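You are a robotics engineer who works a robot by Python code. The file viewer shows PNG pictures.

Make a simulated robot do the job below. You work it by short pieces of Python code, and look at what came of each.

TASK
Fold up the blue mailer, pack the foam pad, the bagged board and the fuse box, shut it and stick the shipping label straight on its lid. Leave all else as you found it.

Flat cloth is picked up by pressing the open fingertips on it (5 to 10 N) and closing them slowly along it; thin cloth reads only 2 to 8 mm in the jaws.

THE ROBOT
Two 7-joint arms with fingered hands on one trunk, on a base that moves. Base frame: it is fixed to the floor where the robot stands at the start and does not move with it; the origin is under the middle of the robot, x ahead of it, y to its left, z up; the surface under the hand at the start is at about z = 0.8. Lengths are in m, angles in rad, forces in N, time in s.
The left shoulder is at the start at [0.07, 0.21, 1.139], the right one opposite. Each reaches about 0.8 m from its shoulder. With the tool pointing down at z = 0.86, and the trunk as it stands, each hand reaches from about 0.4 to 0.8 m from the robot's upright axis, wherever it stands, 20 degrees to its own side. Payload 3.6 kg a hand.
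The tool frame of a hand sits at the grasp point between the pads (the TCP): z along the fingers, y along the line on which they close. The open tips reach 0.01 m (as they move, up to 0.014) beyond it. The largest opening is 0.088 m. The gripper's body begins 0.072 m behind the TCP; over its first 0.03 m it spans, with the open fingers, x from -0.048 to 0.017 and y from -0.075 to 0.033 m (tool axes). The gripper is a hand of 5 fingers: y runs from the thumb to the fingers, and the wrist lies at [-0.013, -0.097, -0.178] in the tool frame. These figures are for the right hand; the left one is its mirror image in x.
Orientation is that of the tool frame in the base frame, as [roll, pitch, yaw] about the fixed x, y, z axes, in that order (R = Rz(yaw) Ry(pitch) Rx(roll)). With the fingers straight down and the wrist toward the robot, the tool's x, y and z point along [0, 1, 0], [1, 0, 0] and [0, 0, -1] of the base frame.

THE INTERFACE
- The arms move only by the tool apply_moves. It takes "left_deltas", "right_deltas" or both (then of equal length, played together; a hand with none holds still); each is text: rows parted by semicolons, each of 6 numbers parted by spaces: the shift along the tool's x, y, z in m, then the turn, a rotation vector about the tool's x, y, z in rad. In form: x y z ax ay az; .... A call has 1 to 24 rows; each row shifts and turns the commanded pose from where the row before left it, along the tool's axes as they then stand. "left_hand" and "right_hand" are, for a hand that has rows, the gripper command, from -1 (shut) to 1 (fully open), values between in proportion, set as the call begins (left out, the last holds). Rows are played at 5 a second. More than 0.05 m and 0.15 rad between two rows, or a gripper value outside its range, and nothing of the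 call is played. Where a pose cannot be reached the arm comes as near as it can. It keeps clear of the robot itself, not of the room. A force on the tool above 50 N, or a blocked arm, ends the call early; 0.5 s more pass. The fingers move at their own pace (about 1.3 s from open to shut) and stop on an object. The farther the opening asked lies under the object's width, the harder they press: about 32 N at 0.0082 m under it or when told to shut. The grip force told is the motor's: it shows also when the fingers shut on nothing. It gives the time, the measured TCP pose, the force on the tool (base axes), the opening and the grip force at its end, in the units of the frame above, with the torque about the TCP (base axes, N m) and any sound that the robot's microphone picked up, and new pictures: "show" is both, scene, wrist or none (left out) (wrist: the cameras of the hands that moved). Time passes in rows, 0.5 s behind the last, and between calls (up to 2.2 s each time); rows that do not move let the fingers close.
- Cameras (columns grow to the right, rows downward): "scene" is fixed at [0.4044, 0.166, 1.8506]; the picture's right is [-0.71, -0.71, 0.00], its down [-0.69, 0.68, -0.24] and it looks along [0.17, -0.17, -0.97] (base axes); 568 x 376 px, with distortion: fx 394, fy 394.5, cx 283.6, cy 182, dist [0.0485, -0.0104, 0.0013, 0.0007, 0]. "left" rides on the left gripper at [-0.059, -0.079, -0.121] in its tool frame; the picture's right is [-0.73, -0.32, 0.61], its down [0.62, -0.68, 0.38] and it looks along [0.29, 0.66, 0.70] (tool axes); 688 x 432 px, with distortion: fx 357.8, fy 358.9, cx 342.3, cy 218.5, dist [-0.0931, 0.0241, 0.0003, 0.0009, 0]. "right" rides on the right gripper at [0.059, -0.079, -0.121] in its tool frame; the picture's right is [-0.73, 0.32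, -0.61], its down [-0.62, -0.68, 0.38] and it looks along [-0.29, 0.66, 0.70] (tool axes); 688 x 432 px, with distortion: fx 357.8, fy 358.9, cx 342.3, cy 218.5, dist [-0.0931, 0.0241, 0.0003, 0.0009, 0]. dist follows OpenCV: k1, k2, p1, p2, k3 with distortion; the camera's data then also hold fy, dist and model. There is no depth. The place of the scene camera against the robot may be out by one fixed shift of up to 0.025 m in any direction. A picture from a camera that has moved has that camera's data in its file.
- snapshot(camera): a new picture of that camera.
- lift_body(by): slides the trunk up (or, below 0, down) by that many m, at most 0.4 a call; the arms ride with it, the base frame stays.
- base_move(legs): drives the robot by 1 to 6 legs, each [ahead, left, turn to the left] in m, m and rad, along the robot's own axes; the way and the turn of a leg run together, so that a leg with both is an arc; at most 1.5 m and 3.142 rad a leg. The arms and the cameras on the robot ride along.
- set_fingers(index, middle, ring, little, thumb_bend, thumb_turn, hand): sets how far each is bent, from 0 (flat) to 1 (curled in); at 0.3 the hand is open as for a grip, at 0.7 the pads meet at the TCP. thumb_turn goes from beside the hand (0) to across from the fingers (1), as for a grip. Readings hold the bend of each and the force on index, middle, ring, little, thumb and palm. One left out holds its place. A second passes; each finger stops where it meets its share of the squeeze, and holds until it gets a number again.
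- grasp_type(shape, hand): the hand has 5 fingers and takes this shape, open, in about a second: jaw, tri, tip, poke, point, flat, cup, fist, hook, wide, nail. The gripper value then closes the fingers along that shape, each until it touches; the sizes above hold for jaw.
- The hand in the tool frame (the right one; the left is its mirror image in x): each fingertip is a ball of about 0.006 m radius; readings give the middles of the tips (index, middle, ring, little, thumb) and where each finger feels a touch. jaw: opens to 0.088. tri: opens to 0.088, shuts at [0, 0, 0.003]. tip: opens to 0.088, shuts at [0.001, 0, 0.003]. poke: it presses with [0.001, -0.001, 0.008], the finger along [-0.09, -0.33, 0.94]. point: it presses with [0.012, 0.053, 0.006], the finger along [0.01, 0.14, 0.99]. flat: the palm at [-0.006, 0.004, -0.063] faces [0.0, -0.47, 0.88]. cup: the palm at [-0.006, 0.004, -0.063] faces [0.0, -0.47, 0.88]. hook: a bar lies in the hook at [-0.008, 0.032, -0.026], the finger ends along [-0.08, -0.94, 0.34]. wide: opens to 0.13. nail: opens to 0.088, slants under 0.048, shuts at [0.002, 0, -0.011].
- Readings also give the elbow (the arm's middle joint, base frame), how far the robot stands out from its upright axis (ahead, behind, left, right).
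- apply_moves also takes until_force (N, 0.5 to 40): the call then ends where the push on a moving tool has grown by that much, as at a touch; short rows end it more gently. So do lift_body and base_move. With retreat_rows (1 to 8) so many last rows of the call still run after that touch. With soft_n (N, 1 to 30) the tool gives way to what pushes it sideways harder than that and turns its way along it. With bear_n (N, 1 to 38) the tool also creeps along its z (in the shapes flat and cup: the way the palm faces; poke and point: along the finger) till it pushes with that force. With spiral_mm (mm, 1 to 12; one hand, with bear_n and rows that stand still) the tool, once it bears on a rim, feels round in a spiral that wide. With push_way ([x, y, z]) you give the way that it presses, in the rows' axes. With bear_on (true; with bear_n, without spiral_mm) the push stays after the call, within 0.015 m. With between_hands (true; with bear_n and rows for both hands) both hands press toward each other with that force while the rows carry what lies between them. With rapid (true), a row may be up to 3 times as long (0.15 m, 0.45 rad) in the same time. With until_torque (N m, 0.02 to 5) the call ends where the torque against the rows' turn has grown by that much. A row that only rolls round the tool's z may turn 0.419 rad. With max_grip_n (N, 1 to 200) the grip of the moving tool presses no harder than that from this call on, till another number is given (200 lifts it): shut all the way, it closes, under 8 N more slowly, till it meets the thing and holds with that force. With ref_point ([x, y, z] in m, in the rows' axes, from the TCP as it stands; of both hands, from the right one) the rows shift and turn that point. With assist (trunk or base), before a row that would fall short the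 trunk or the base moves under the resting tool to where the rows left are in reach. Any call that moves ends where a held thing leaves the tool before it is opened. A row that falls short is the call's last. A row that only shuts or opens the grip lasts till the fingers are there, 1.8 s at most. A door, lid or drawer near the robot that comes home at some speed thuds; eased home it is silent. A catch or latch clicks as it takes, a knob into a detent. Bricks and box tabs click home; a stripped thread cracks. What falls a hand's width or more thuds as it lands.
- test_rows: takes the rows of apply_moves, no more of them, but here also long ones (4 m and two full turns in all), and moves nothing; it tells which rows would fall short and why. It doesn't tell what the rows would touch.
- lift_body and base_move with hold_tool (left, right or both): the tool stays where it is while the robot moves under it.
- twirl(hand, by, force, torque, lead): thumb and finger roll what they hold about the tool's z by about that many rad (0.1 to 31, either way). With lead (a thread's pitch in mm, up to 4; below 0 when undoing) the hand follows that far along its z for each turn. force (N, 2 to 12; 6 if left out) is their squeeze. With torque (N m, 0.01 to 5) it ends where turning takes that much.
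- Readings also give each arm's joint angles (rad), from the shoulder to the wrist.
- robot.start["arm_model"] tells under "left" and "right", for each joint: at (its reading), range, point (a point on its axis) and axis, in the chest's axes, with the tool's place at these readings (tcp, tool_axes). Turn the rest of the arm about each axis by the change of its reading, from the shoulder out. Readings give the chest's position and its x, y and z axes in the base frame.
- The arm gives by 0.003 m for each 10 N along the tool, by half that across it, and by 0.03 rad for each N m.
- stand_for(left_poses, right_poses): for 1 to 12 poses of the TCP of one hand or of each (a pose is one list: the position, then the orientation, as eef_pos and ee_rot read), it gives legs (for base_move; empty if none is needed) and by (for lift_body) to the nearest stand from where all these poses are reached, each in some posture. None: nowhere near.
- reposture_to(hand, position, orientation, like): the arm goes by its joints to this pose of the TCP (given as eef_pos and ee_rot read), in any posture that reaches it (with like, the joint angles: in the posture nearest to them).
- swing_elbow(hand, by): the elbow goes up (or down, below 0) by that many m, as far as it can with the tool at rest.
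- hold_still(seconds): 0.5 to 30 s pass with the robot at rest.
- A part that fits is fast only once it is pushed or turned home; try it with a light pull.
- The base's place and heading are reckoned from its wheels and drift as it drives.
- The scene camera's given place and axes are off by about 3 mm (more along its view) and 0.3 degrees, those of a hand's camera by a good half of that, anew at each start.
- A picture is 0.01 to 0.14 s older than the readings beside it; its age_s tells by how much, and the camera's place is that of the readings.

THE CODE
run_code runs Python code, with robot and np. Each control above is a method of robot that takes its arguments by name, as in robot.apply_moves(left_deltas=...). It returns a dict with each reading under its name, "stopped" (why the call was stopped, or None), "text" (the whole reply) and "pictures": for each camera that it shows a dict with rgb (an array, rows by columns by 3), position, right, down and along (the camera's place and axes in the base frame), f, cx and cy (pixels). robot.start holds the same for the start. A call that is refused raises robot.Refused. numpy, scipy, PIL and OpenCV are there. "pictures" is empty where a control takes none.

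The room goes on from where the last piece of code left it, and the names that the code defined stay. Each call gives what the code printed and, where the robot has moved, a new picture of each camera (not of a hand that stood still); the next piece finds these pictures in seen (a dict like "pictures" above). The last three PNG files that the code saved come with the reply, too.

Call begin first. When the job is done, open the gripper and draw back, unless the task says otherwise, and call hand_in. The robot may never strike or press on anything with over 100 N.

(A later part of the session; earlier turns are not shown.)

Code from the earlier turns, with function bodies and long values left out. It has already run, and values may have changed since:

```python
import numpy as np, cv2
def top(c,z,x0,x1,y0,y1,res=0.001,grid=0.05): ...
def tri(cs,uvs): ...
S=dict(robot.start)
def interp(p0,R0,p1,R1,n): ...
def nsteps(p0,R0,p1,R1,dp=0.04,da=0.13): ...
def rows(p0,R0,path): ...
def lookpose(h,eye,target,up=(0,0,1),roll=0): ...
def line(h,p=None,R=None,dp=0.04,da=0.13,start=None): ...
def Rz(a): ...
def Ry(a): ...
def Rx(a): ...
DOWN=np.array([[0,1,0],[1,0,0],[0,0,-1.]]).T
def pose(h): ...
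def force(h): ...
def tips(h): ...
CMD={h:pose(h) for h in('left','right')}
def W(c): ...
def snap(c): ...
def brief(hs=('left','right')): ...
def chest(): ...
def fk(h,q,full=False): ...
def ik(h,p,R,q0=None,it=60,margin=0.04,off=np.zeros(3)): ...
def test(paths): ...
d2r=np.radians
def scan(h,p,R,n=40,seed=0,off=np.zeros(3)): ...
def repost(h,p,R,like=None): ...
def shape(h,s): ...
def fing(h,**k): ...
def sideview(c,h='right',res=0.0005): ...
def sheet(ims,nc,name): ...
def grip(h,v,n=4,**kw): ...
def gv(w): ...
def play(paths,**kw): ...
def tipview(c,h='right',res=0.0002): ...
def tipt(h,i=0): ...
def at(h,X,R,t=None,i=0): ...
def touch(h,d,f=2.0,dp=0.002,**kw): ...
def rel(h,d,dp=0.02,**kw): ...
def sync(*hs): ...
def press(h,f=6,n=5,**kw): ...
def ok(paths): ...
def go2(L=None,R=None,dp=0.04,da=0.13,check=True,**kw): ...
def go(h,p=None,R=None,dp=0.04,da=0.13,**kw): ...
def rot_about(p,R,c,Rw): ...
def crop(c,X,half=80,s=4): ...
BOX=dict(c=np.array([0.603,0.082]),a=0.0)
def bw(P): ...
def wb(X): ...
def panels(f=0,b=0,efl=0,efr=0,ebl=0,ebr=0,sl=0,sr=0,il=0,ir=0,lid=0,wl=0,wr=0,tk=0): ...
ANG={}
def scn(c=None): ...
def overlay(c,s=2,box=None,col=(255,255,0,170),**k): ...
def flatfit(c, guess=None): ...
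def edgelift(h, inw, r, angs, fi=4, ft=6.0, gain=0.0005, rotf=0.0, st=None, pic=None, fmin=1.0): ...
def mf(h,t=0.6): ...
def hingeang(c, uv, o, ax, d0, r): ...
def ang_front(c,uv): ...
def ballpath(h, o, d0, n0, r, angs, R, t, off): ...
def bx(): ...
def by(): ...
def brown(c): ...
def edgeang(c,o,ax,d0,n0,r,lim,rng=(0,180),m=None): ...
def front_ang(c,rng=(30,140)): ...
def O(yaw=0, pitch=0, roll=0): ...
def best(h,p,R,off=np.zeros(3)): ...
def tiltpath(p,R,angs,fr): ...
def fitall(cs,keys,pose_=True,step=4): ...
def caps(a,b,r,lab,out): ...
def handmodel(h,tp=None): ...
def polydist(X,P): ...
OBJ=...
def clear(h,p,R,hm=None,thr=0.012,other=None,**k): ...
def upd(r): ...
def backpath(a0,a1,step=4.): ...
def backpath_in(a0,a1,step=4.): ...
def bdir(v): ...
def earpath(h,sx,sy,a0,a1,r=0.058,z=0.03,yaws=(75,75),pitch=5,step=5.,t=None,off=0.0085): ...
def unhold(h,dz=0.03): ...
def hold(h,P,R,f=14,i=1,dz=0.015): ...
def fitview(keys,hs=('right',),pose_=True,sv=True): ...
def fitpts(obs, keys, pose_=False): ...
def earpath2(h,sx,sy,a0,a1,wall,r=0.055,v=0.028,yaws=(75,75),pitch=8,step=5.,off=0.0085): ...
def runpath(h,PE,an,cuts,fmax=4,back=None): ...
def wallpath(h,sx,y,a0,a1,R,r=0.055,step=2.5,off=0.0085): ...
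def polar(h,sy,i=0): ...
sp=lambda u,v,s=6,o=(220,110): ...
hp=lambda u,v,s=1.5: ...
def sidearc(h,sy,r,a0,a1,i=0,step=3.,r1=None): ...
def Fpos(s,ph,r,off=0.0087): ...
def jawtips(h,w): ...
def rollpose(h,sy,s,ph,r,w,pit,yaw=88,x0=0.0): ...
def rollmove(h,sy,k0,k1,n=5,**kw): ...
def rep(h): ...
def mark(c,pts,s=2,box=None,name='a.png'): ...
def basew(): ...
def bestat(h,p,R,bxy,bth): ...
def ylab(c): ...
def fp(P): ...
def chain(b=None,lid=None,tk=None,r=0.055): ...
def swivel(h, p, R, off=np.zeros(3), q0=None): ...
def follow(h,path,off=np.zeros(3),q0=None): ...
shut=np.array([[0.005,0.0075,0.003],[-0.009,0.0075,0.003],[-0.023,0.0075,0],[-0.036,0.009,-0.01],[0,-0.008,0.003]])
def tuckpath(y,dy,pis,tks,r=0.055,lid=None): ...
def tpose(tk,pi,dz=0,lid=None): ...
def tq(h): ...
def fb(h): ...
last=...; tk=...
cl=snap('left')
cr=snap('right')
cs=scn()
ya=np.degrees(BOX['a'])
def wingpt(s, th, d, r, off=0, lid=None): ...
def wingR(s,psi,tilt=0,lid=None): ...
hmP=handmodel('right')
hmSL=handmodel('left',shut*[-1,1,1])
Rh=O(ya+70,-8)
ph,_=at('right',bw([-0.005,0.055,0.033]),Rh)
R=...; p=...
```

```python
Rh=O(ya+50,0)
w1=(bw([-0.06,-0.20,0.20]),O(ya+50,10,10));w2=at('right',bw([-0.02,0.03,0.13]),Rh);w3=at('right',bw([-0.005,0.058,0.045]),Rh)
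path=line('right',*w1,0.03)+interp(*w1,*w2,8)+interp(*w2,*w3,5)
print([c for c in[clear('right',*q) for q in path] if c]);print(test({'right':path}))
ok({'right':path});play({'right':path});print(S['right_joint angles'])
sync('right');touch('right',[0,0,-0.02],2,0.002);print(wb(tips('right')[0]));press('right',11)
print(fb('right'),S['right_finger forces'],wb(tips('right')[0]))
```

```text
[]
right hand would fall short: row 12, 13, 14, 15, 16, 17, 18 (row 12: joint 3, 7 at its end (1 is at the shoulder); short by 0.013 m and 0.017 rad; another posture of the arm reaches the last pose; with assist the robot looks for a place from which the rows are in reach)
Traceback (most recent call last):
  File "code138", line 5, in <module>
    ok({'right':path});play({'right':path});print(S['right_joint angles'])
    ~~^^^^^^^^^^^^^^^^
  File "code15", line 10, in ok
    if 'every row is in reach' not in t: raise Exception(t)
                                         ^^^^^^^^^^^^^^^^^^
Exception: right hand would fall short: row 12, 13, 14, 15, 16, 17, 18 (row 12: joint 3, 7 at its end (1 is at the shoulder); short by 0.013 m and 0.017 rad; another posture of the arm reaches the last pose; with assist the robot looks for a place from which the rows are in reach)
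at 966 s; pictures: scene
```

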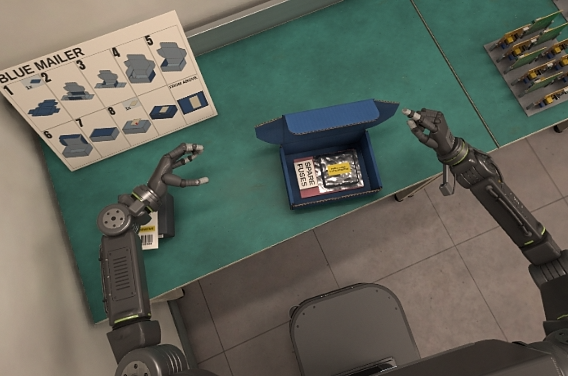

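```python
shape('left','point');shape('right','jaw');grip('right',gv(0.04),n=2)
hmPL=handmodel('left')
for yaw,pi in[(70,-8),(55,-8),(45,-5),(30,-5),(20,-5)]:
    Rh=O(ya-yaw,pi);ph,_=at('left',bw([-0.005,0.048,0.033]),Rh)
    print(yaw,pi,best('left',ph,Rh),'|',clear('left',ph,Rh,other=False,thr=0.03),'|',clear('left',ph,Rh,other=False,thr=0.012,lid=15))
for tilt in(0,20):
    R=wingR(-1,0,tilt);p=bw(wingpt(-1,0,0.098,0.05))-R[:,2]*0.003
    pre=interp(*CMD['right'],p-R[:,2]*0.06,R,10)
    path=[(bw(wingpt(-1,th,0.098,0.05))-wingR(-1,psi,tilt)[:,2]*0.003,wingR(-1,psi,tilt)) for th,psi in zip(np.linspace(0,70,12),np.interp(np.linspace(0,70,12),[0,25,70],[0,38,68]))]
    print(tilt,[c for c in[clear('right',*q) for q in pre] if c],test({'right':pre+path}))
```

```text
70 -8 m 0.60 [ 1.41  0.56 -1.8   1.34  1.83 -0.81 -0.68] | innerl/ring1 -5, sidel/ring1 -0, backearl/little0 4, frontearl/thumb0 8, base/index2 26, table/index2 29 | innerl/ring1 -5, sidel/ring1 -0, backearl/little0 4, frontearl/thumb0 8
55 -8 m 0.67 [ 1.47  0.61 -1.9   1.52  1.59 -0.68 -0.18] | innerl/little0 -7, sidel/little1 -1, backearl/little0 3, frontearl/middle1 6, front/thumb0 25, base/index2 26, table/index2 29 | innerl/little0 -7, sidel/little1 -1, backearl/little0 3, frontearl/middle1 6
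45 -5 m 0.67 [ 1.31  0.68 -1.7   1.64  1.25 -0.74  0.17] | innerl/ring1 -7, sidel/little1 -5, frontearl/ring1 1, backearl/little0 6, front/thumb0 16, base/index2 26, table/index2 29 | innerl/ring1 -7, sidel/little1 -5, frontearl/ring1 1, backearl/little0 6
30 -5 m 0.63 [ 1.47  0.65 -1.94  1.75  0.98 -0.72  0.79] | innerl/little0 -8, sidel/little1 -4, frontearl/little0 -0, front/thumb0 8, backearl/little0 19, base/index2 26, table/index2 29 | innerl/little0 -8, sidel/little1 -4, frontearl/little0 -0, front/thumb0 8
20 -5 m 0.58 [ 1.46  0.62 -1.94  1.8   0.84 -0.84  1.08] | innerl/little0 -8, frontearl/little0 -3, sidel/little0 -1, front/thumb0 5, base/index2 26, backearl/little0 29, table/index2 29 | innerl/little0 -8, frontearl/little0 -3, sidel/little0 -1, front/thumb0 5
0 [] every row is in reach
20 [] every row is in reach
at 971 s; pictures: scene, right, left
```

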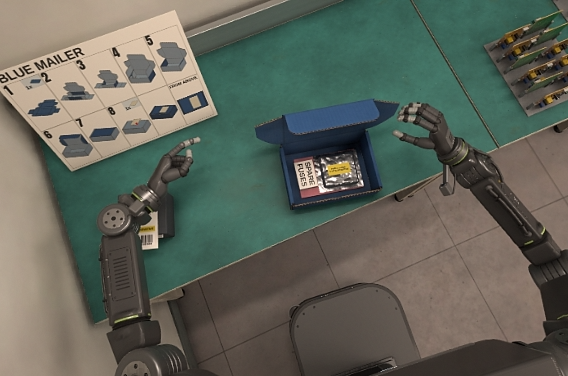

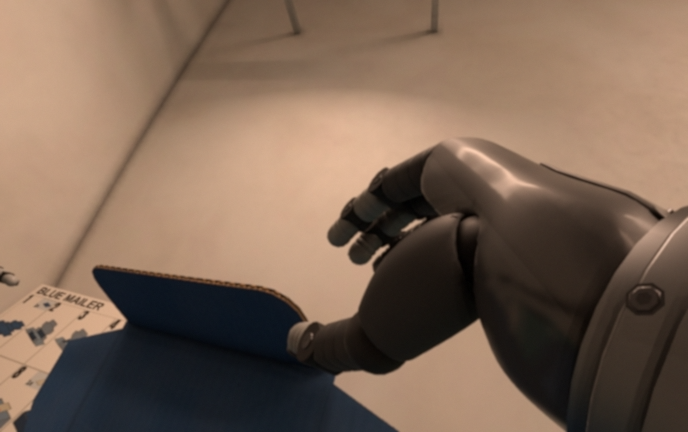

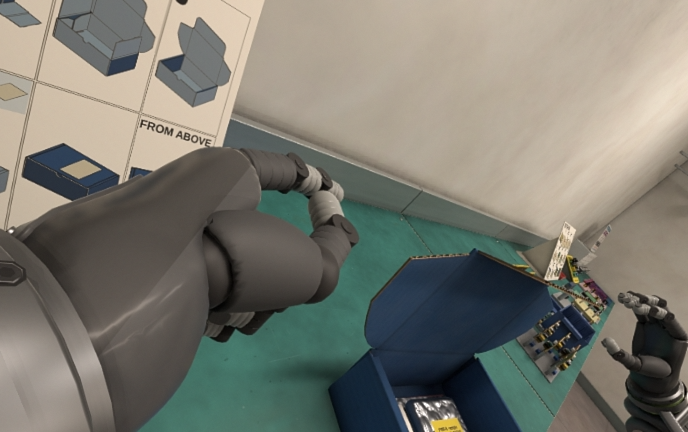

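```python
shape('left','jaw');grip('left',gv(0.004),n=7)
Rh=O(ya-40,0)
w1=(bw([-0.05,0.22,0.19]),O(ya-30,5,-25));w2=(bw([-0.02,0.06,0.12]),Rh);w3=(bw([-0.005,0.052,0.045]),Rh)
path=line('left',*w1,0.03)+interp(*w1,*w2,7)+interp(*w2,*w3,5)
print([c for c in[clear('left',*q) for q in path] if c],clear('left',bw([-0.005,0.052,0.036]),Rh,thr=0.03,lid=15));print(test({'left':path}))
assert not [c for c in[clear('left',*q,thr=0.006) for q in path] if c]
ok({'left':path});play({'left':path});print(S['left_joint angles'])
sync('left');touch('left',[0,0,-0.02],2,0.002);print(wb(tips('left')).round(3));press('left',11)
print(fb('left'),S['left_finger forces'])
TILT=15;DW=0.098;RWg=0.05
def wpose(s,th,psi,off=np.zeros(3),lid=None):
    R=wingR(s,psi,TILT);return bw(wingpt(s,th,DW,RWg,lid=lid)+off)-R[:,2]*0.003,R
p,R=wpose(-1,0,0)
go('right',p-R[:,2]*0.06,R,dp=0.03)
cl=snap('left');cr=snap('right');overlay(cl,1.5).save('a.png');overlay(cr,1.5).save('b.png')
```

```text
[] tuck/wrist 15, base/middle2 25, lid/palm 26, table/middle2 29, innerl/little2 29
every row is in reach
[1.127, 0.581, -1.438, 1.59, 1.038, -0.833, 0.276]
>> stopped in row 8 (left hand): the force on the tool changed by as much as was asked; the commanded pose now lies on the row's line, as far along as the tool got
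[[-0.001  0.042  0.031]
 [ 0.007  0.053  0.031]
 [ 0.017  0.064  0.034]
 [ 0.027  0.072  0.045]
 [-0.01   0.057  0.033]]
[0.1 1.3 9.4] [1.7, 0.7, 0.0, 0.0, 7.3, 0.0]
at 991 s; pictures: scene, right, left, a.png, b.png
```

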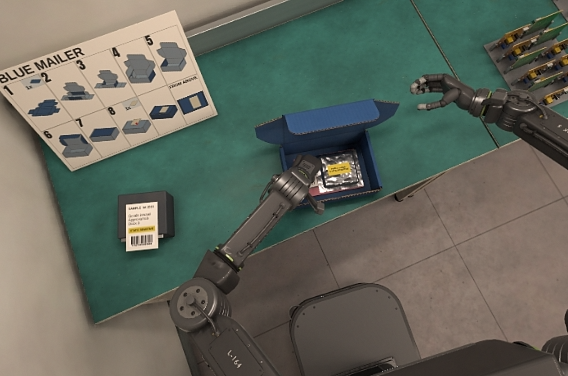

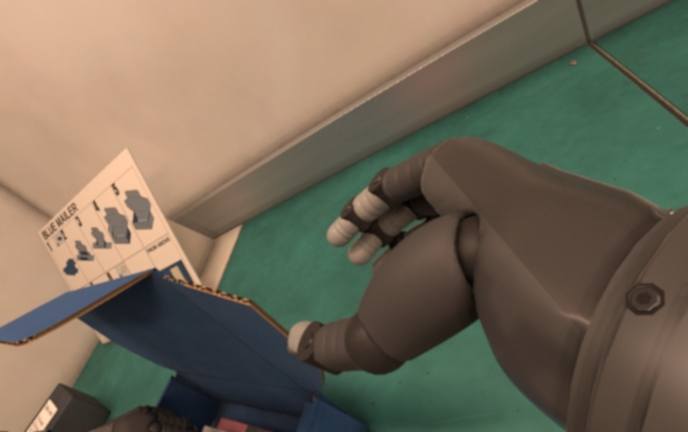

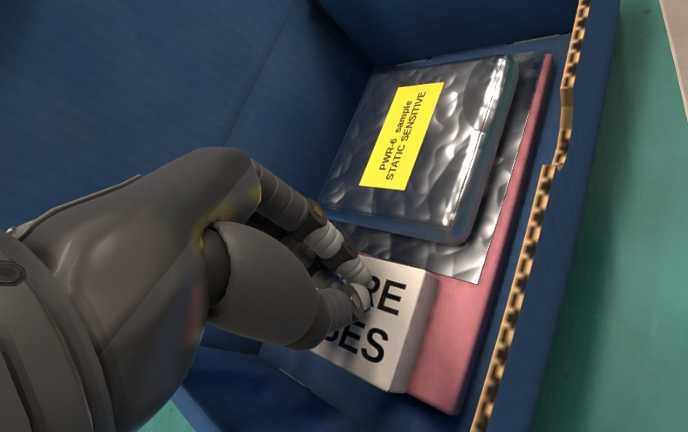

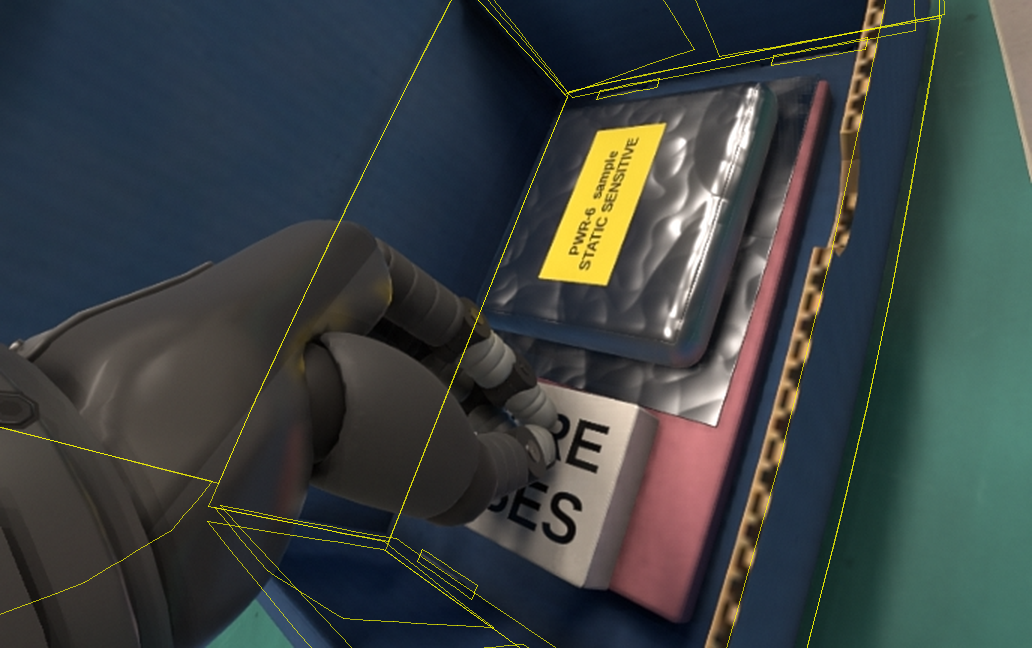

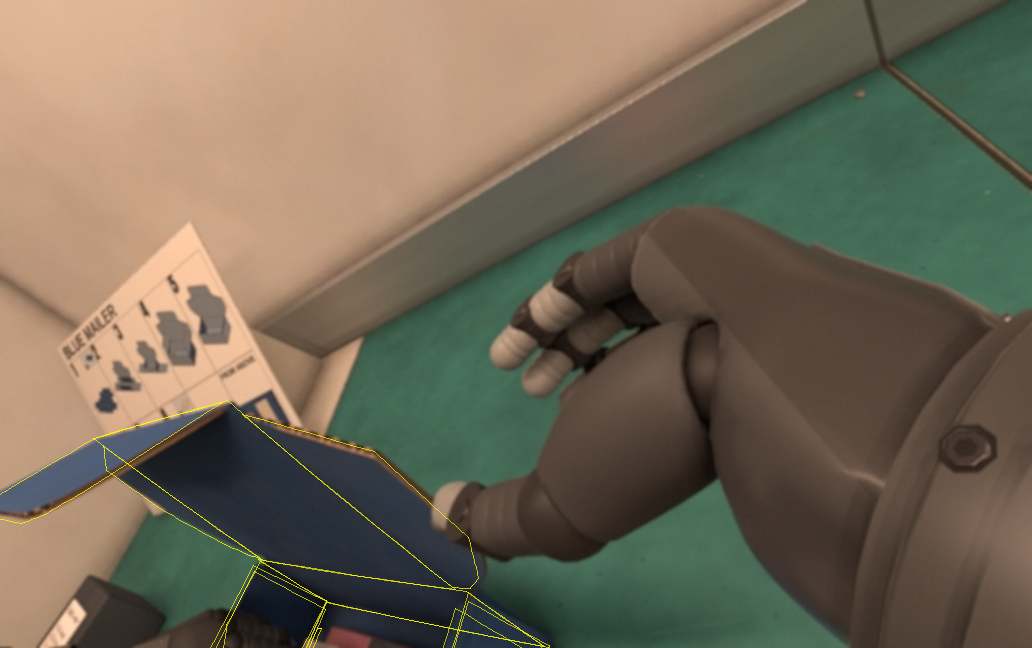

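```python
th0=ANG['wr']
go('right',*wpose(-1,th0,th0),dp=0.012)
grip('right',-1,n=7,max_grip_n=16)
print(fb('right'),S['right_finger forces'],S['right_grip_width'],wb(tips('right')).round(4))
last=(th0,th0)
for th,psi in[(25,40),(48,58),(72,70)]:
    n=6
    play({'right':[wpose(-1,last[0]+(th-last[0])*k/n,last[1]+(psi-last[1])*k/n) for k in range(1,n+1)]});last=(th,psi)
    print(th,fb('right'),tq('right'),S['right_finger forces'],fb('left'),(pose('right')[0]-CMD['right'][0]).round(4))
    if np.linalg.norm(force('right'))>10: break
cr=snap('right');cs=scn();overlay(cr,1.5,wr=th).save('a.png');overlay(cs,5,(245,70,410,220),wr=th).save('b.png')
```

```text
[0.1 1.1 0.7] [6.8, 6.3, 2.1, 0.0, 14.8, 0.0] 0.0 [[ 0.0972 -0.1536  0.174 ]
 [ 0.0948 -0.1544  0.164 ]
 [ 0.093  -0.1617  0.151 ]
 [ 0.0888 -0.175   0.1412]
 [ 0.0857 -0.1536  0.1736]]
25 [-0.6 -2.3  3.2] [-0.06 -0.05  0.09] [7.2, 6.7, 4.4, 0.3, 17.2, 0.1] [ 0.3 -0.2 10.9] [ 0.0028 -0.002  -0.0012]
48 [ 0.8 -2.7  3.4] [-0.07 -0.05  0.06] [8.7, 8.5, 3.6, 0.0, 17.9, 0.0] [-0.5  0.2 11.9] [ 0.002  -0.0019 -0.0008]
72 [-1.5 -2.7  2.7] [-0.07 -0.06  0.  ] [8.0, 7.5, 1.5, 0.0, 14.9, 0.0] [ 0.6 -0.2 11.4] [ 0.0006 -0.0012 -0.0013]
at 1002 s; pictures: scene, right, a.png, b.png
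```

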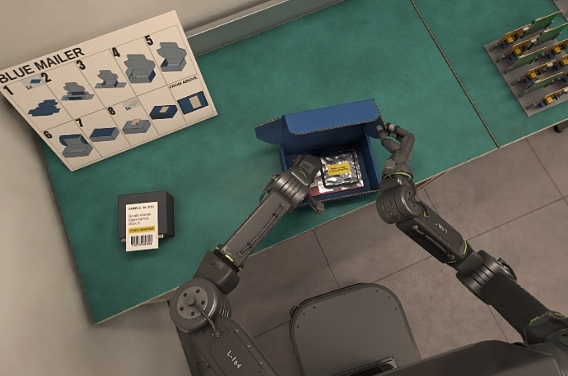

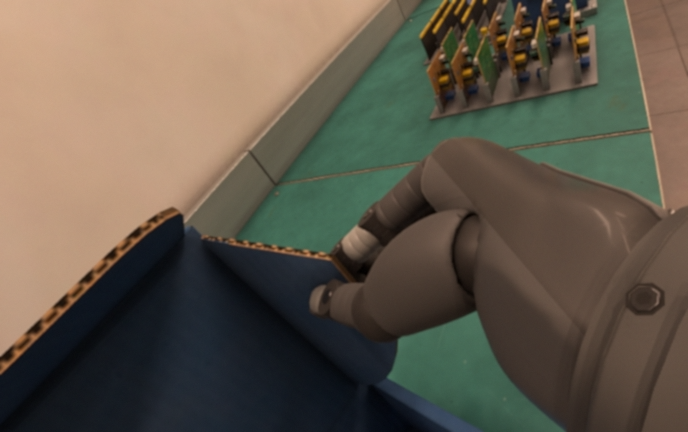

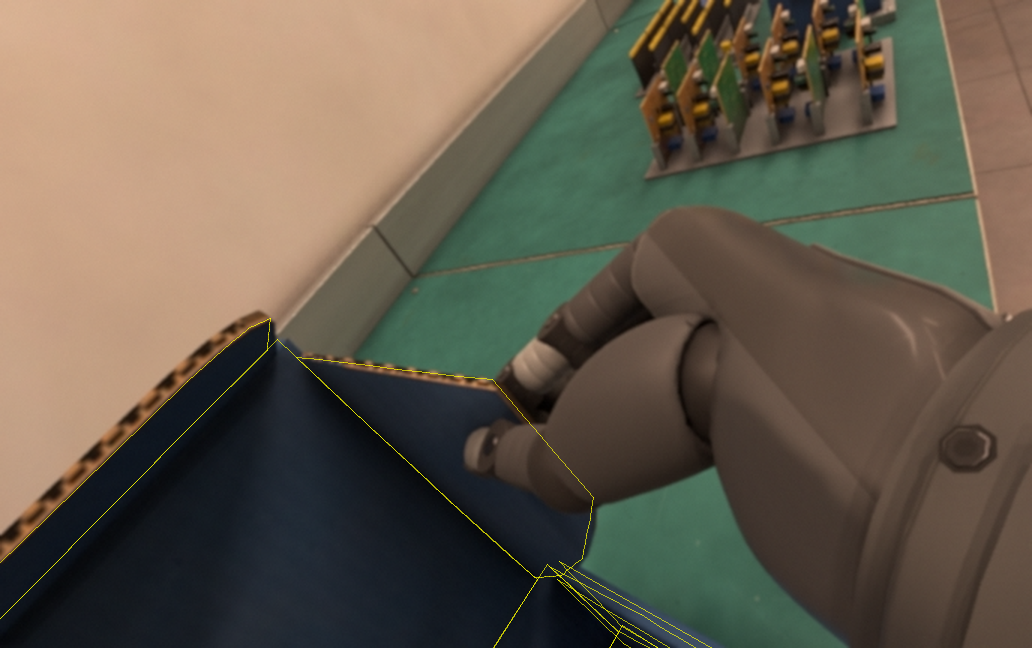

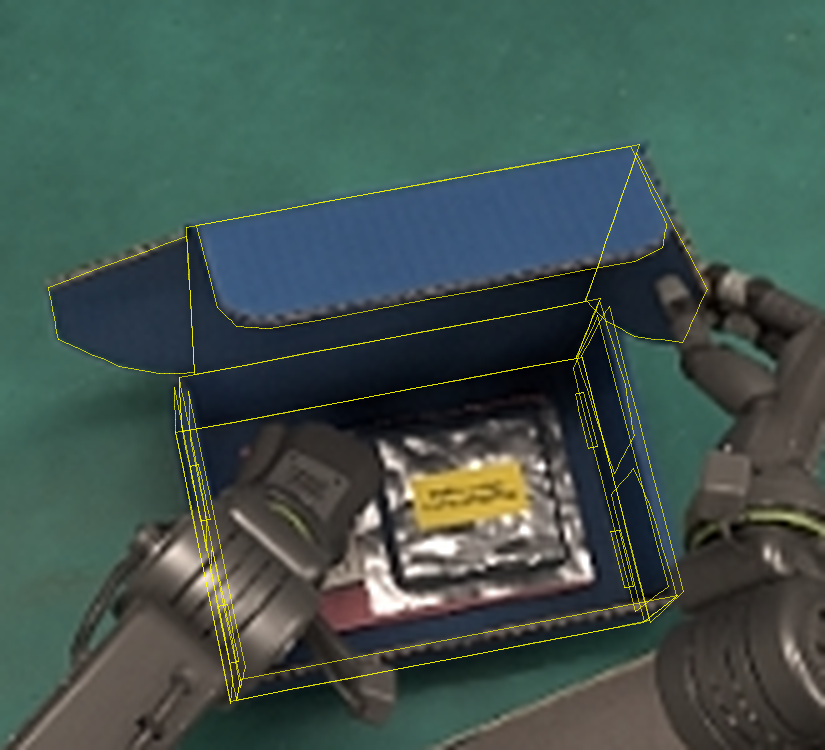

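```python
def wback(h,s):
    play({h:[wpose(s,th,psi) for th,psi in zip(np.linspace(66,42,5),np.linspace(64,40,5))]})
    grip(h,gv(0.07),n=6,max_grip_n=200)
def wpush(h,s,th,psi,d=0.09,r=0.052,gap=0.0075,lid=None):
    return at(h,bw(wingpt(s,th,d,r,off=gap,lid=lid)),wingR(s,psi,TILT),i=1)
wback('right',-1)
cr=snap('right');cs=scn();ANG['wr']=42;print(fitall([cr,cs],['wr','lid'],False))
ths=np.linspace(40,124,15);psis=np.linspace(25,40,15)
path=[wpush('right',-1,t,ps) for t,ps in zip(ths,psis)]
pre=interp(*CMD['right'],*wpush('right',-1,ANG['wr'],25,gap=0.013),4)
for q,t in list(zip(pre,[ANG['wr']]*4))+list(zip(path,ths))[::2]: print(round(t),clear('right',*q,wr=t))
print(test({'right':pre+path}))
overlay(cr,1.5).save('a.png')
```

```text
(array([0.529 , 0.0758]), np.float64(-12.59), {'wr': 45.1, 'lid': -2.1})
45 
45 
45 
45 wingr/index2 4
40 wingr/index2 -2
52 wingr/index2 -2
64 wingr/index2 -2
76 wingr/index2 -3
88 wingr/index2 -3
100 wingr/index2 -3
112 wingr/index2 -3
124 wingr/index2 -3
every row is in reach
at 1006 s; pictures: scene, right, a.png
```

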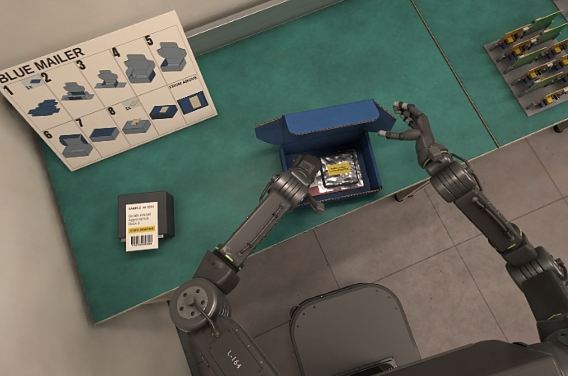

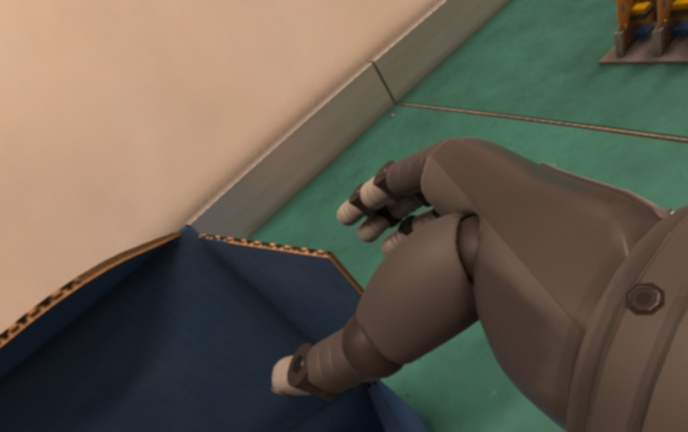

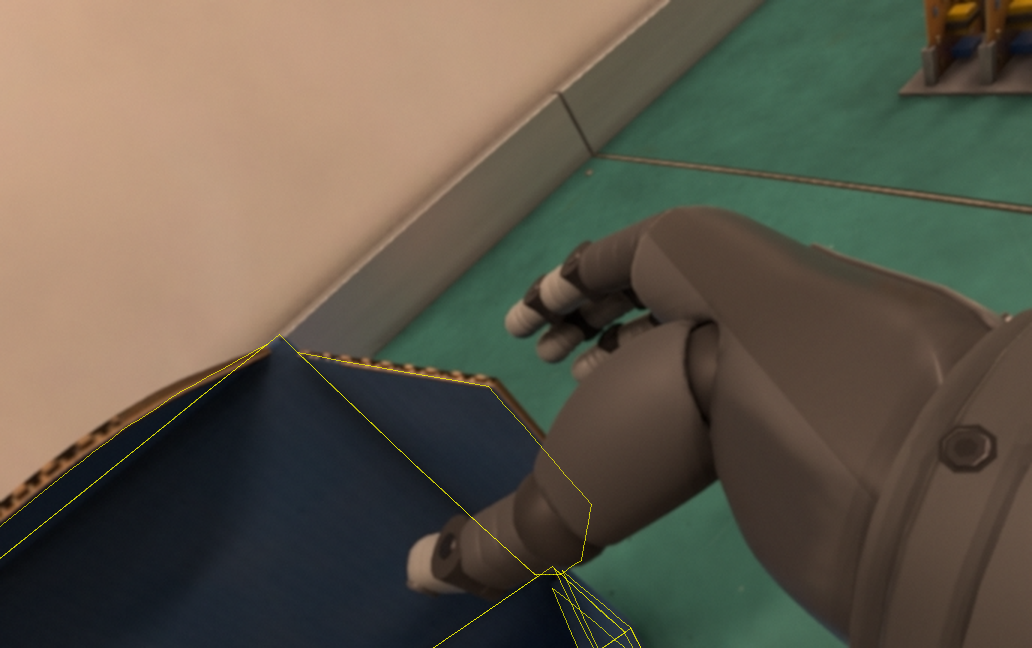

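```python
play({'right':pre})
ths=np.linspace(44,122,15);psis=np.linspace(25,40,15)
path=[wpush('right',-1,t,ps) for t,ps in zip(ths,psis)]
for i in range(0,15,5):
    play({'right':path[i:i+5]});print(round(ths[i+4]),fb('right'),S['right_finger forces'],fb('left'))
    if np.linalg.norm(force('right'))>9: break
cr=snap('right');overlay(cr,1.5,wr=122).save('a.png')
play({'right':[wpush('right',-1,t,40) for t in np.linspace(117,75,7)]})
cr=snap('right');cs=scn();overlay(cr,1.5,wr=90).save('b.png');overlay(cs,5,(245,70,410,220),wr=90).save('c.png')
```

```text
66 [ 0.7 -2.4  0.4] [1.7, 0.1, 0.1, 0.0, 0.1, 0.1] [-0.7  0.9 11.6]
94 [-0.  -2.1 -0.1] [2.2, 0.0, 0.1, 0.0, 0.1, 0.0] [ 0.1  0.1 11.8]
122 [ 0.1 -2.  -0.5] [2.3, 0.1, 0.0, 0.0, 0.0, 0.1] [ 0.9  1.1 12.5]
at 1014 s; pictures: scene, right, a.png, b.png, c.png
```

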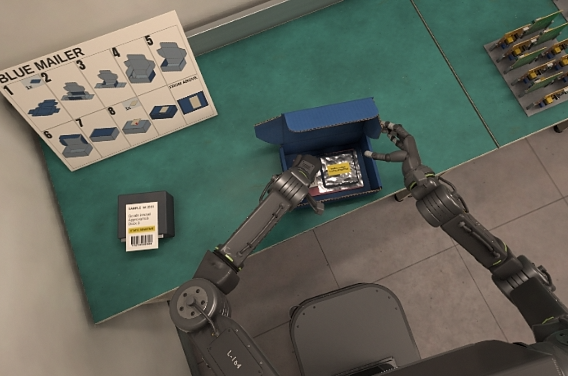

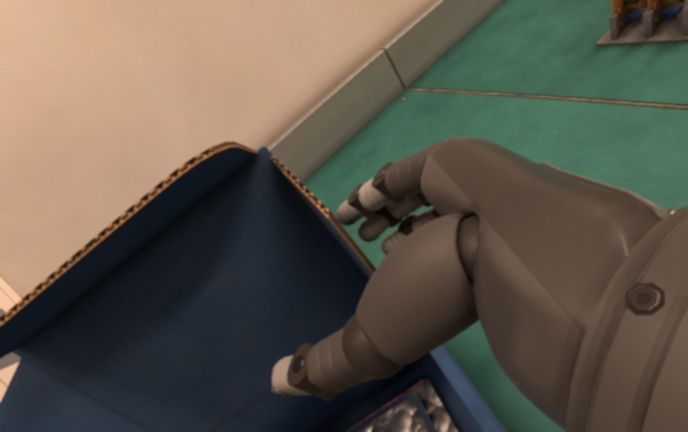

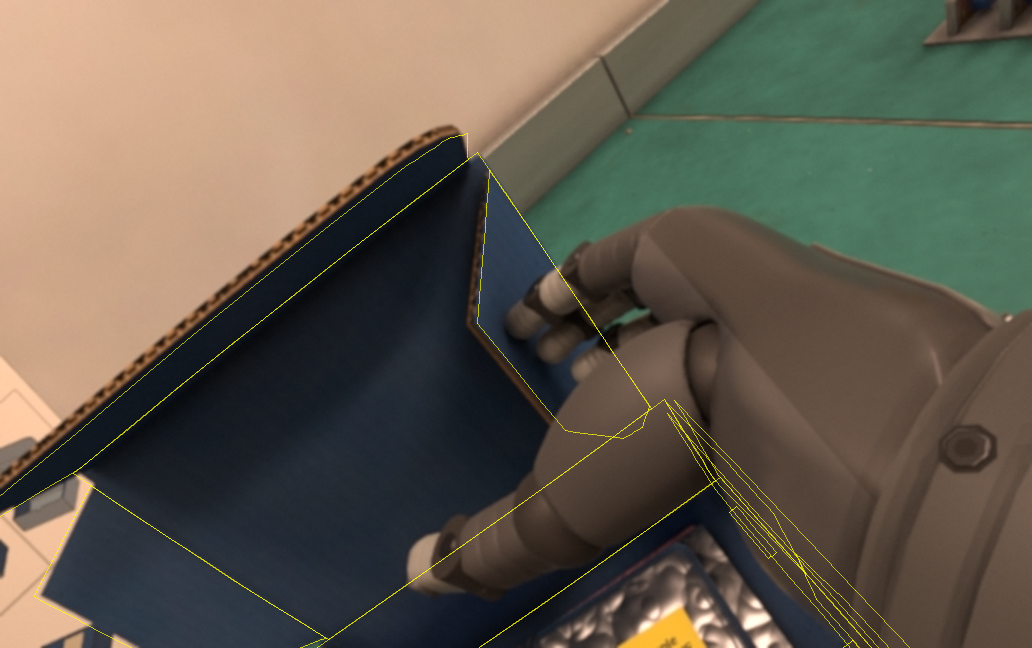

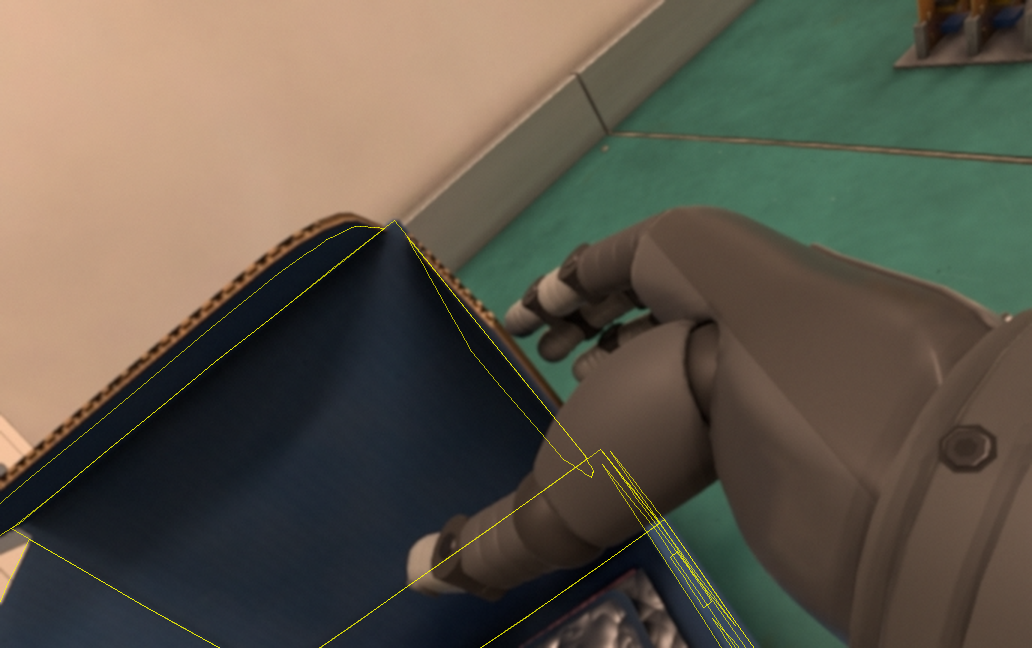

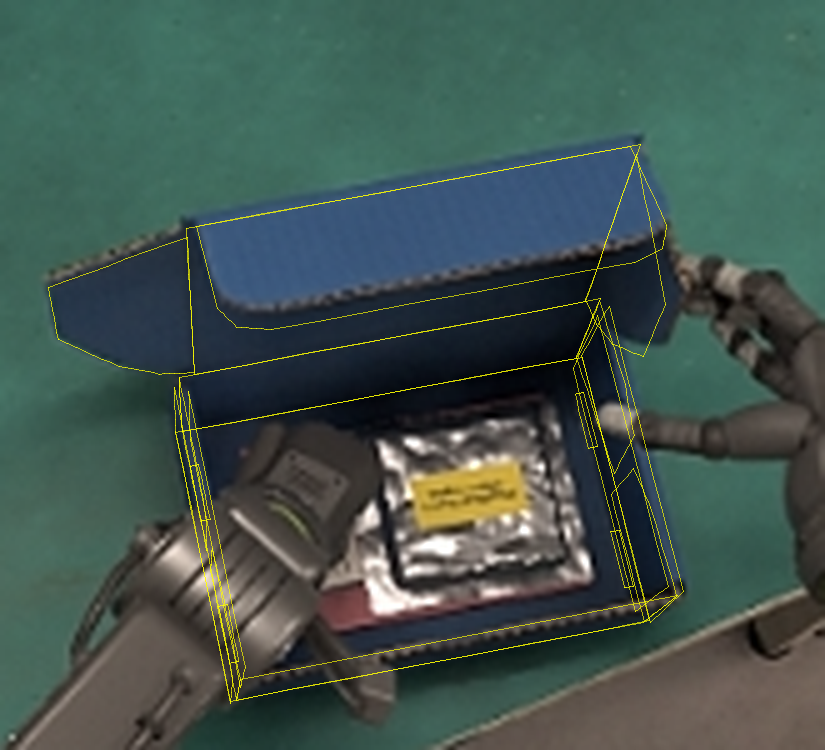

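```python
print(S['right_finger forces'])
play({'right':[wpush('right',-1,t,35) for t in np.linspace(70,52,3)]})
def wfit(cs,keys): 
    r=fitall(cs,keys,False);return r[2]
ANG['wr']=76;ANG['tk']=67
cr=snap('right');cs=scn();print(S['time_s'],wfit([cr,cs],['wr','lid','tk']));overlay(cr,1.5).save('a.png')
upd(robot.hold_still(seconds=15))
cr=snap('right');cs=scn();print(S['time_s'],wfit([cr,cs],['wr','lid','tk']));overlay(cr,1.5).save('b.png');overlay(cs,5,(245,70,410,220)).save('c.png')
```

```text
[0.0, 0.0, 0.0, 0.0, 0.1, 0.0]
1015.1 {'wr': 80.8, 'lid': -4.2, 'tk': 75.3}
1030.1 {'wr': 82.3, 'lid': -4.0, 'tk': 75.1}
at 1030 s; pictures: scene, right, a.png, b.png, c.png
```

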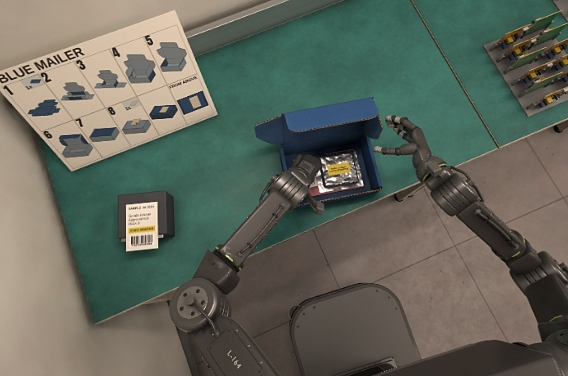

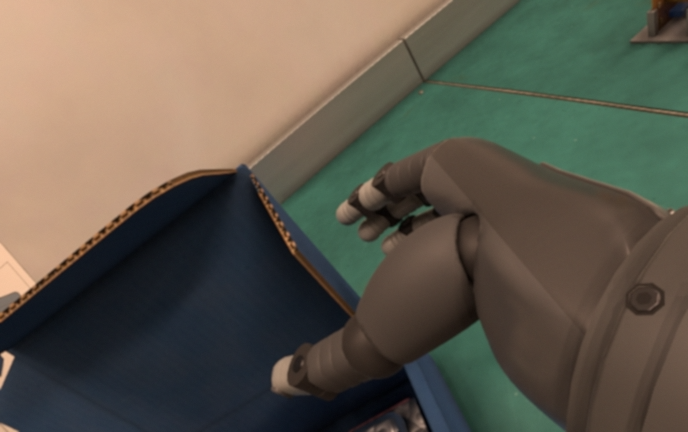

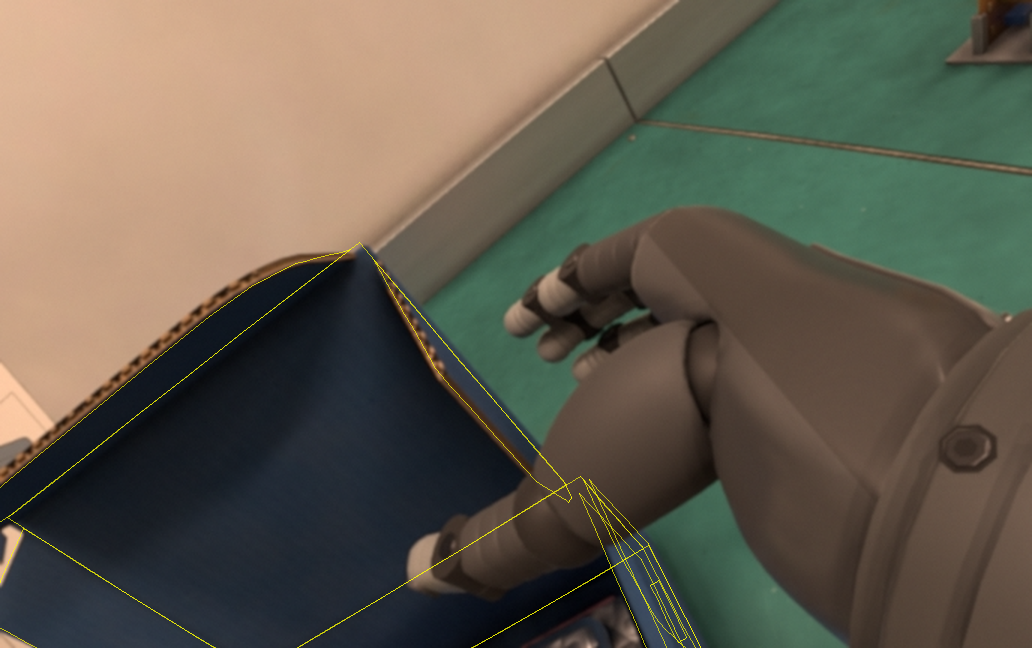

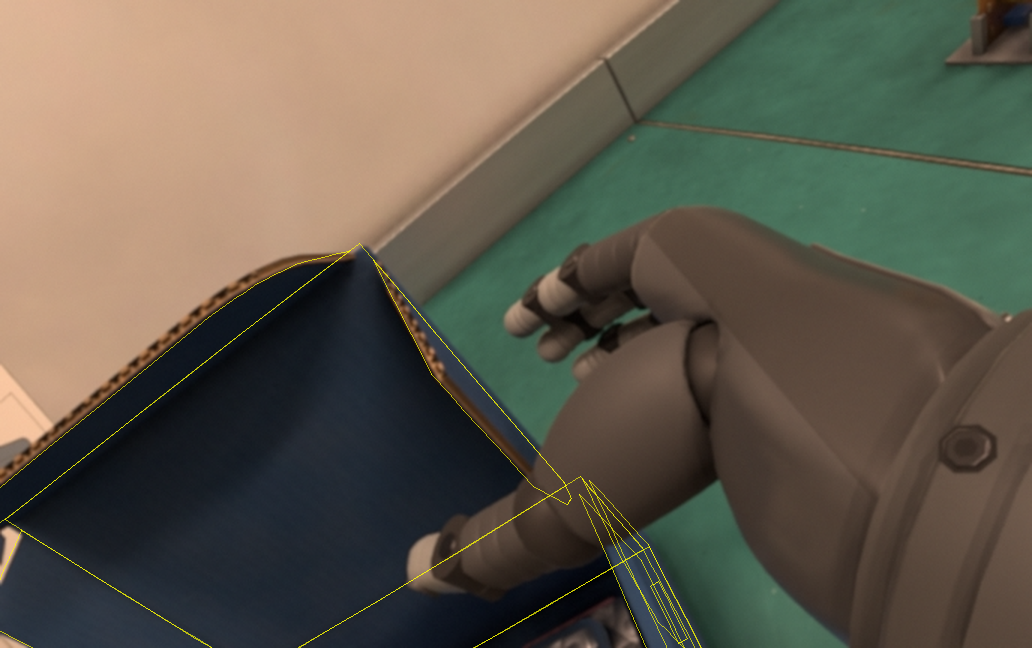

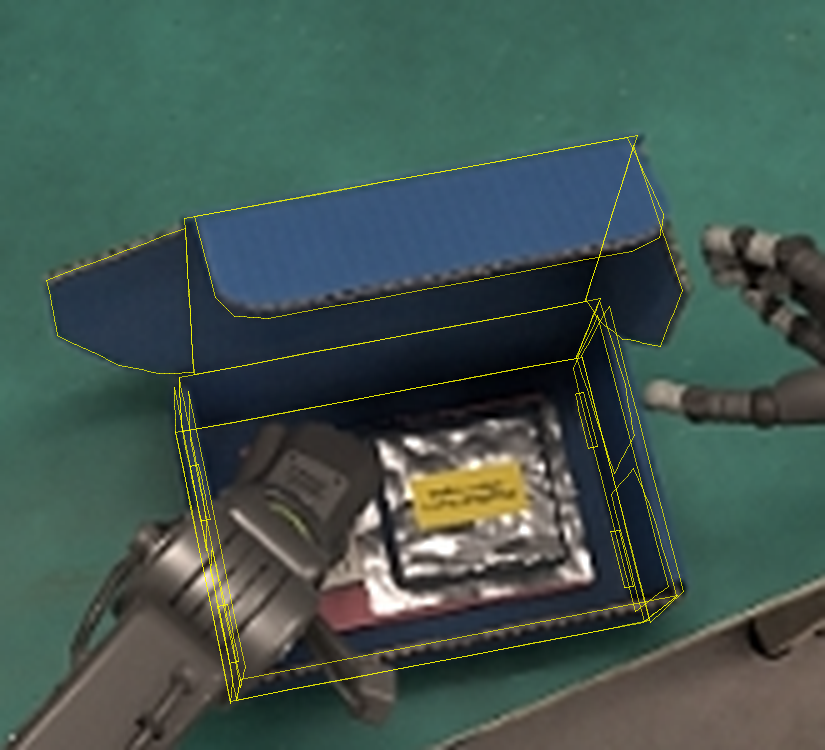

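```python
ths=np.linspace(76,141,14);psis=np.linspace(37,55,14)
path=[wpush('right',-1,t,ps) for t,ps in zip(ths,psis)]
pre=interp(*CMD['right'],*path[0],3)
print([clear('right',*q,wr=t) for q,t in list(zip(path,ths))[-5::2]],test({'right':pre+path}))
play({'right':pre+path[:9]});print(fb('right'),S['right_finger forces'])
play({'right':path[9:]});print(fb('right'),S['right_finger forces'])
cr=snap('right');cs=scn();ANG['wr']=140;print(wfit([cr,cs],['lid']));overlay(cr,1.5).save('a.png')
ANG['lid']=-4
play({'right':[wpush('right',-1,t,ps) for t,ps in zip(np.linspace(135,66,9),np.linspace(53,35,9))]})
cr=snap('right');cs=scn();ANG['wr']=92;print(wfit([cr,cs],['lid']));overlay(cr,1.5).save('b.png');overlay(cs,5,(245,70,410,220)).save('c.png')
```

```text
['wingr/index2 -4', 'wingr/index2 -4', 'wingr/index2 -4'] every row is in reach
[ 0.3 -1.6  0.3] [2.0, 0.0, 0.1, 0.0, 0.0, 0.0]
[-0.7 -2.9  1.6] [2.2, 0.0, 0.1, 0.0, 0.0, 0.1]
{'lid': -10.3}
{'lid': -3.7}
at 1037 s; pictures: scene, right, a.png, b.png, c.png
```

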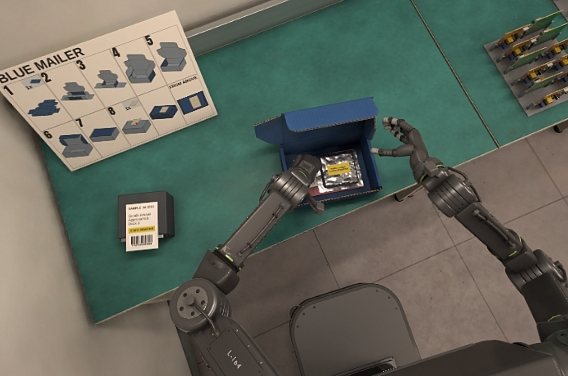

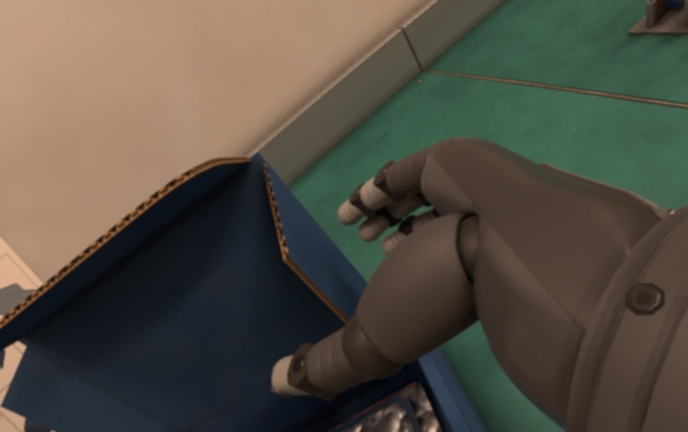

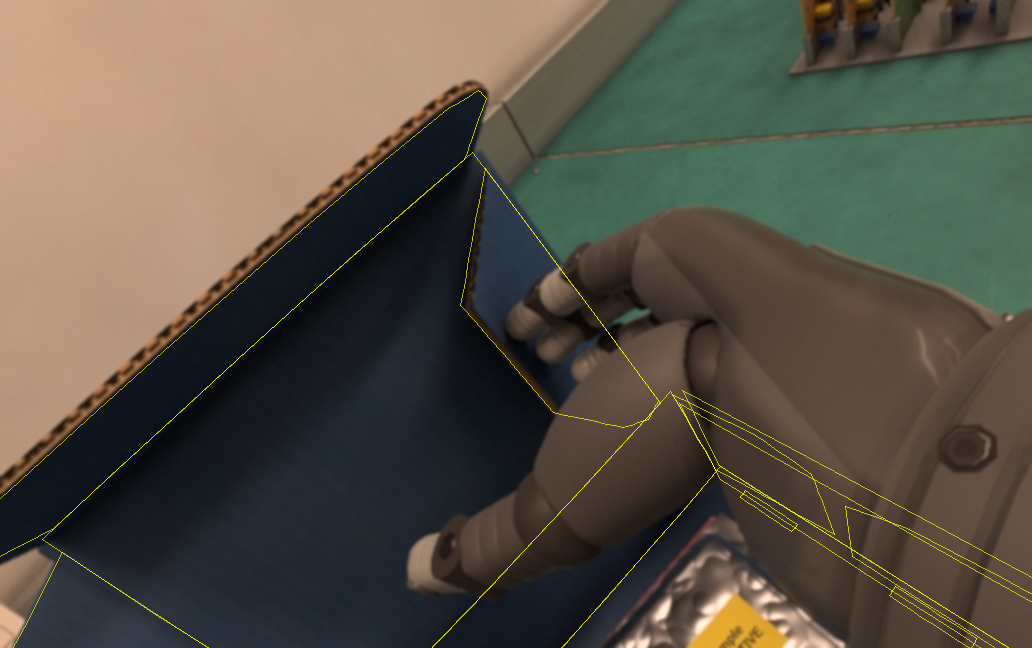

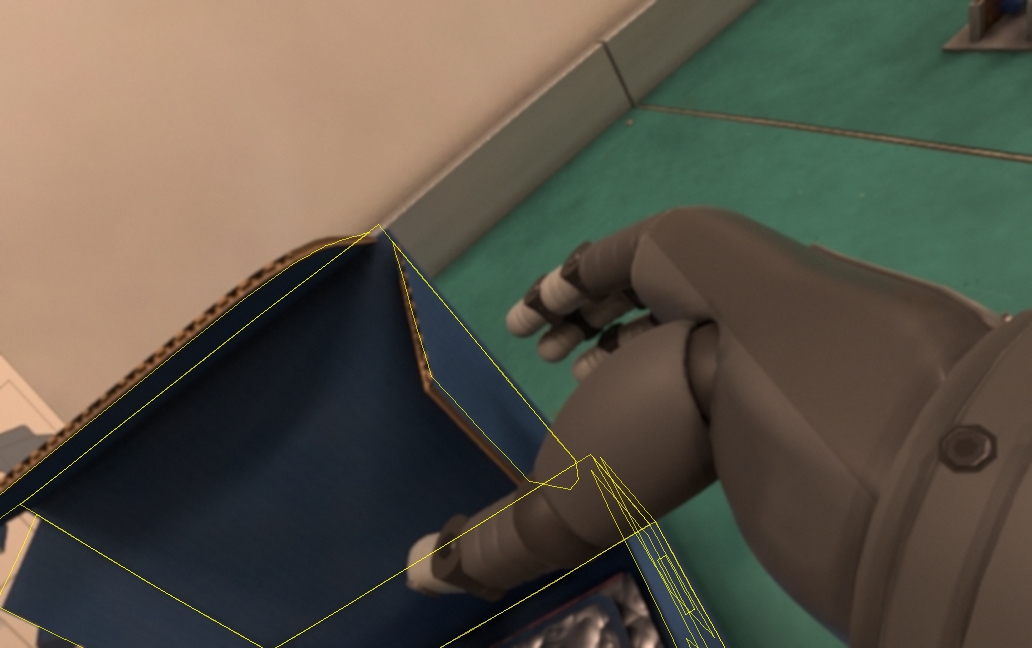

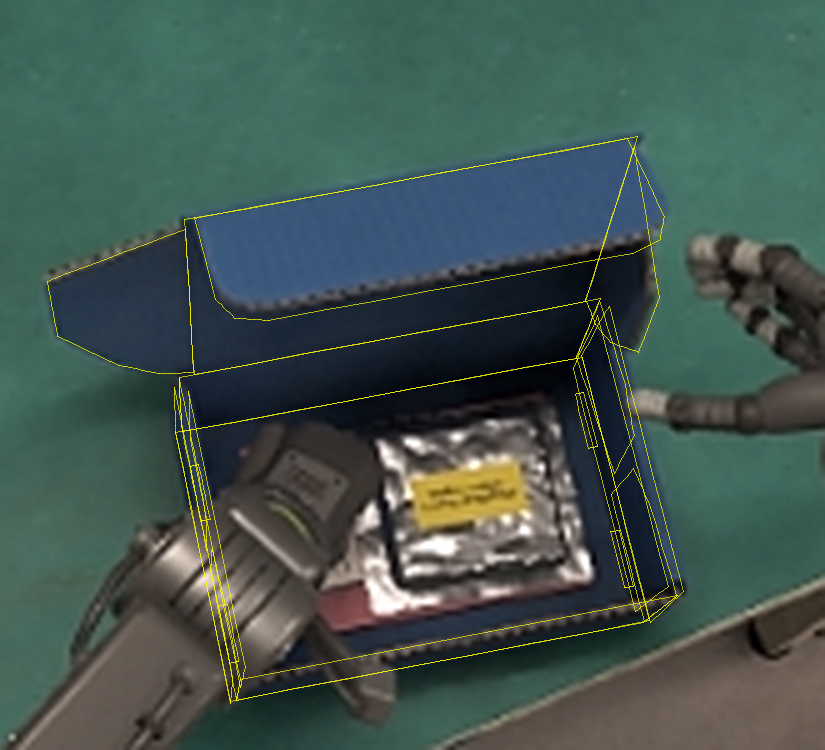

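```python
ANG['wr']=94
unhold('left',0.02)
p,R=CMD['right'];go('right',p-R[:,2]*0.06+bdir([-0.01,-0.03,0.01]),R,dp=0.03)
go('left',bw([-0.03,0.06,0.12]),None,dp=0.03)
go2(L=(bw([-0.05,0.24,0.19]),O(ya-20,5,-35)),R=(bw([-0.05,-0.33,0.24]),None),dp=0.03)
shape('right','point')
repost('right',bw([-0.05,-0.30,0.24]),O(ya+50,0),like=[1.2,0.9,-1.4,1.9,1.3,-0.9,0.2])
print(S['right_joint angles'])
grip('left',gv(0.04),n=3)
Rh=O(ya+50,0)
w1=(bw([-0.07,-0.18,0.16]),Rh);w2=at('right',bw([-0.03,0.03,0.12]),Rh);w3=at('right',bw([-0.005,0.058,0.045]),Rh)
path=line('right',*w1,0.03)+interp(*w1,*w2,8)+interp(*w2,*w3,5)
print([c for c in[clear('right',*q,thr=0.02) for q in path] if c]);print(test({'right':path}))
```

```text
>> stopped in row 3 (left hand): the held thing left the tool; the commanded pose is now the measured one
ERR right [ 0.0025 -0.0012 -0.0029] 0.009900794672003903
ERR right [ 0.0026  0.0002 -0.004 ] 0.009131840214872641
[1.121, 1.353, -0.939, 1.955, 1.688, -1.148, -0.213]
['front/thumb0 18']
every row is in reach
at 1050 s; pictures: scene, right, left
```

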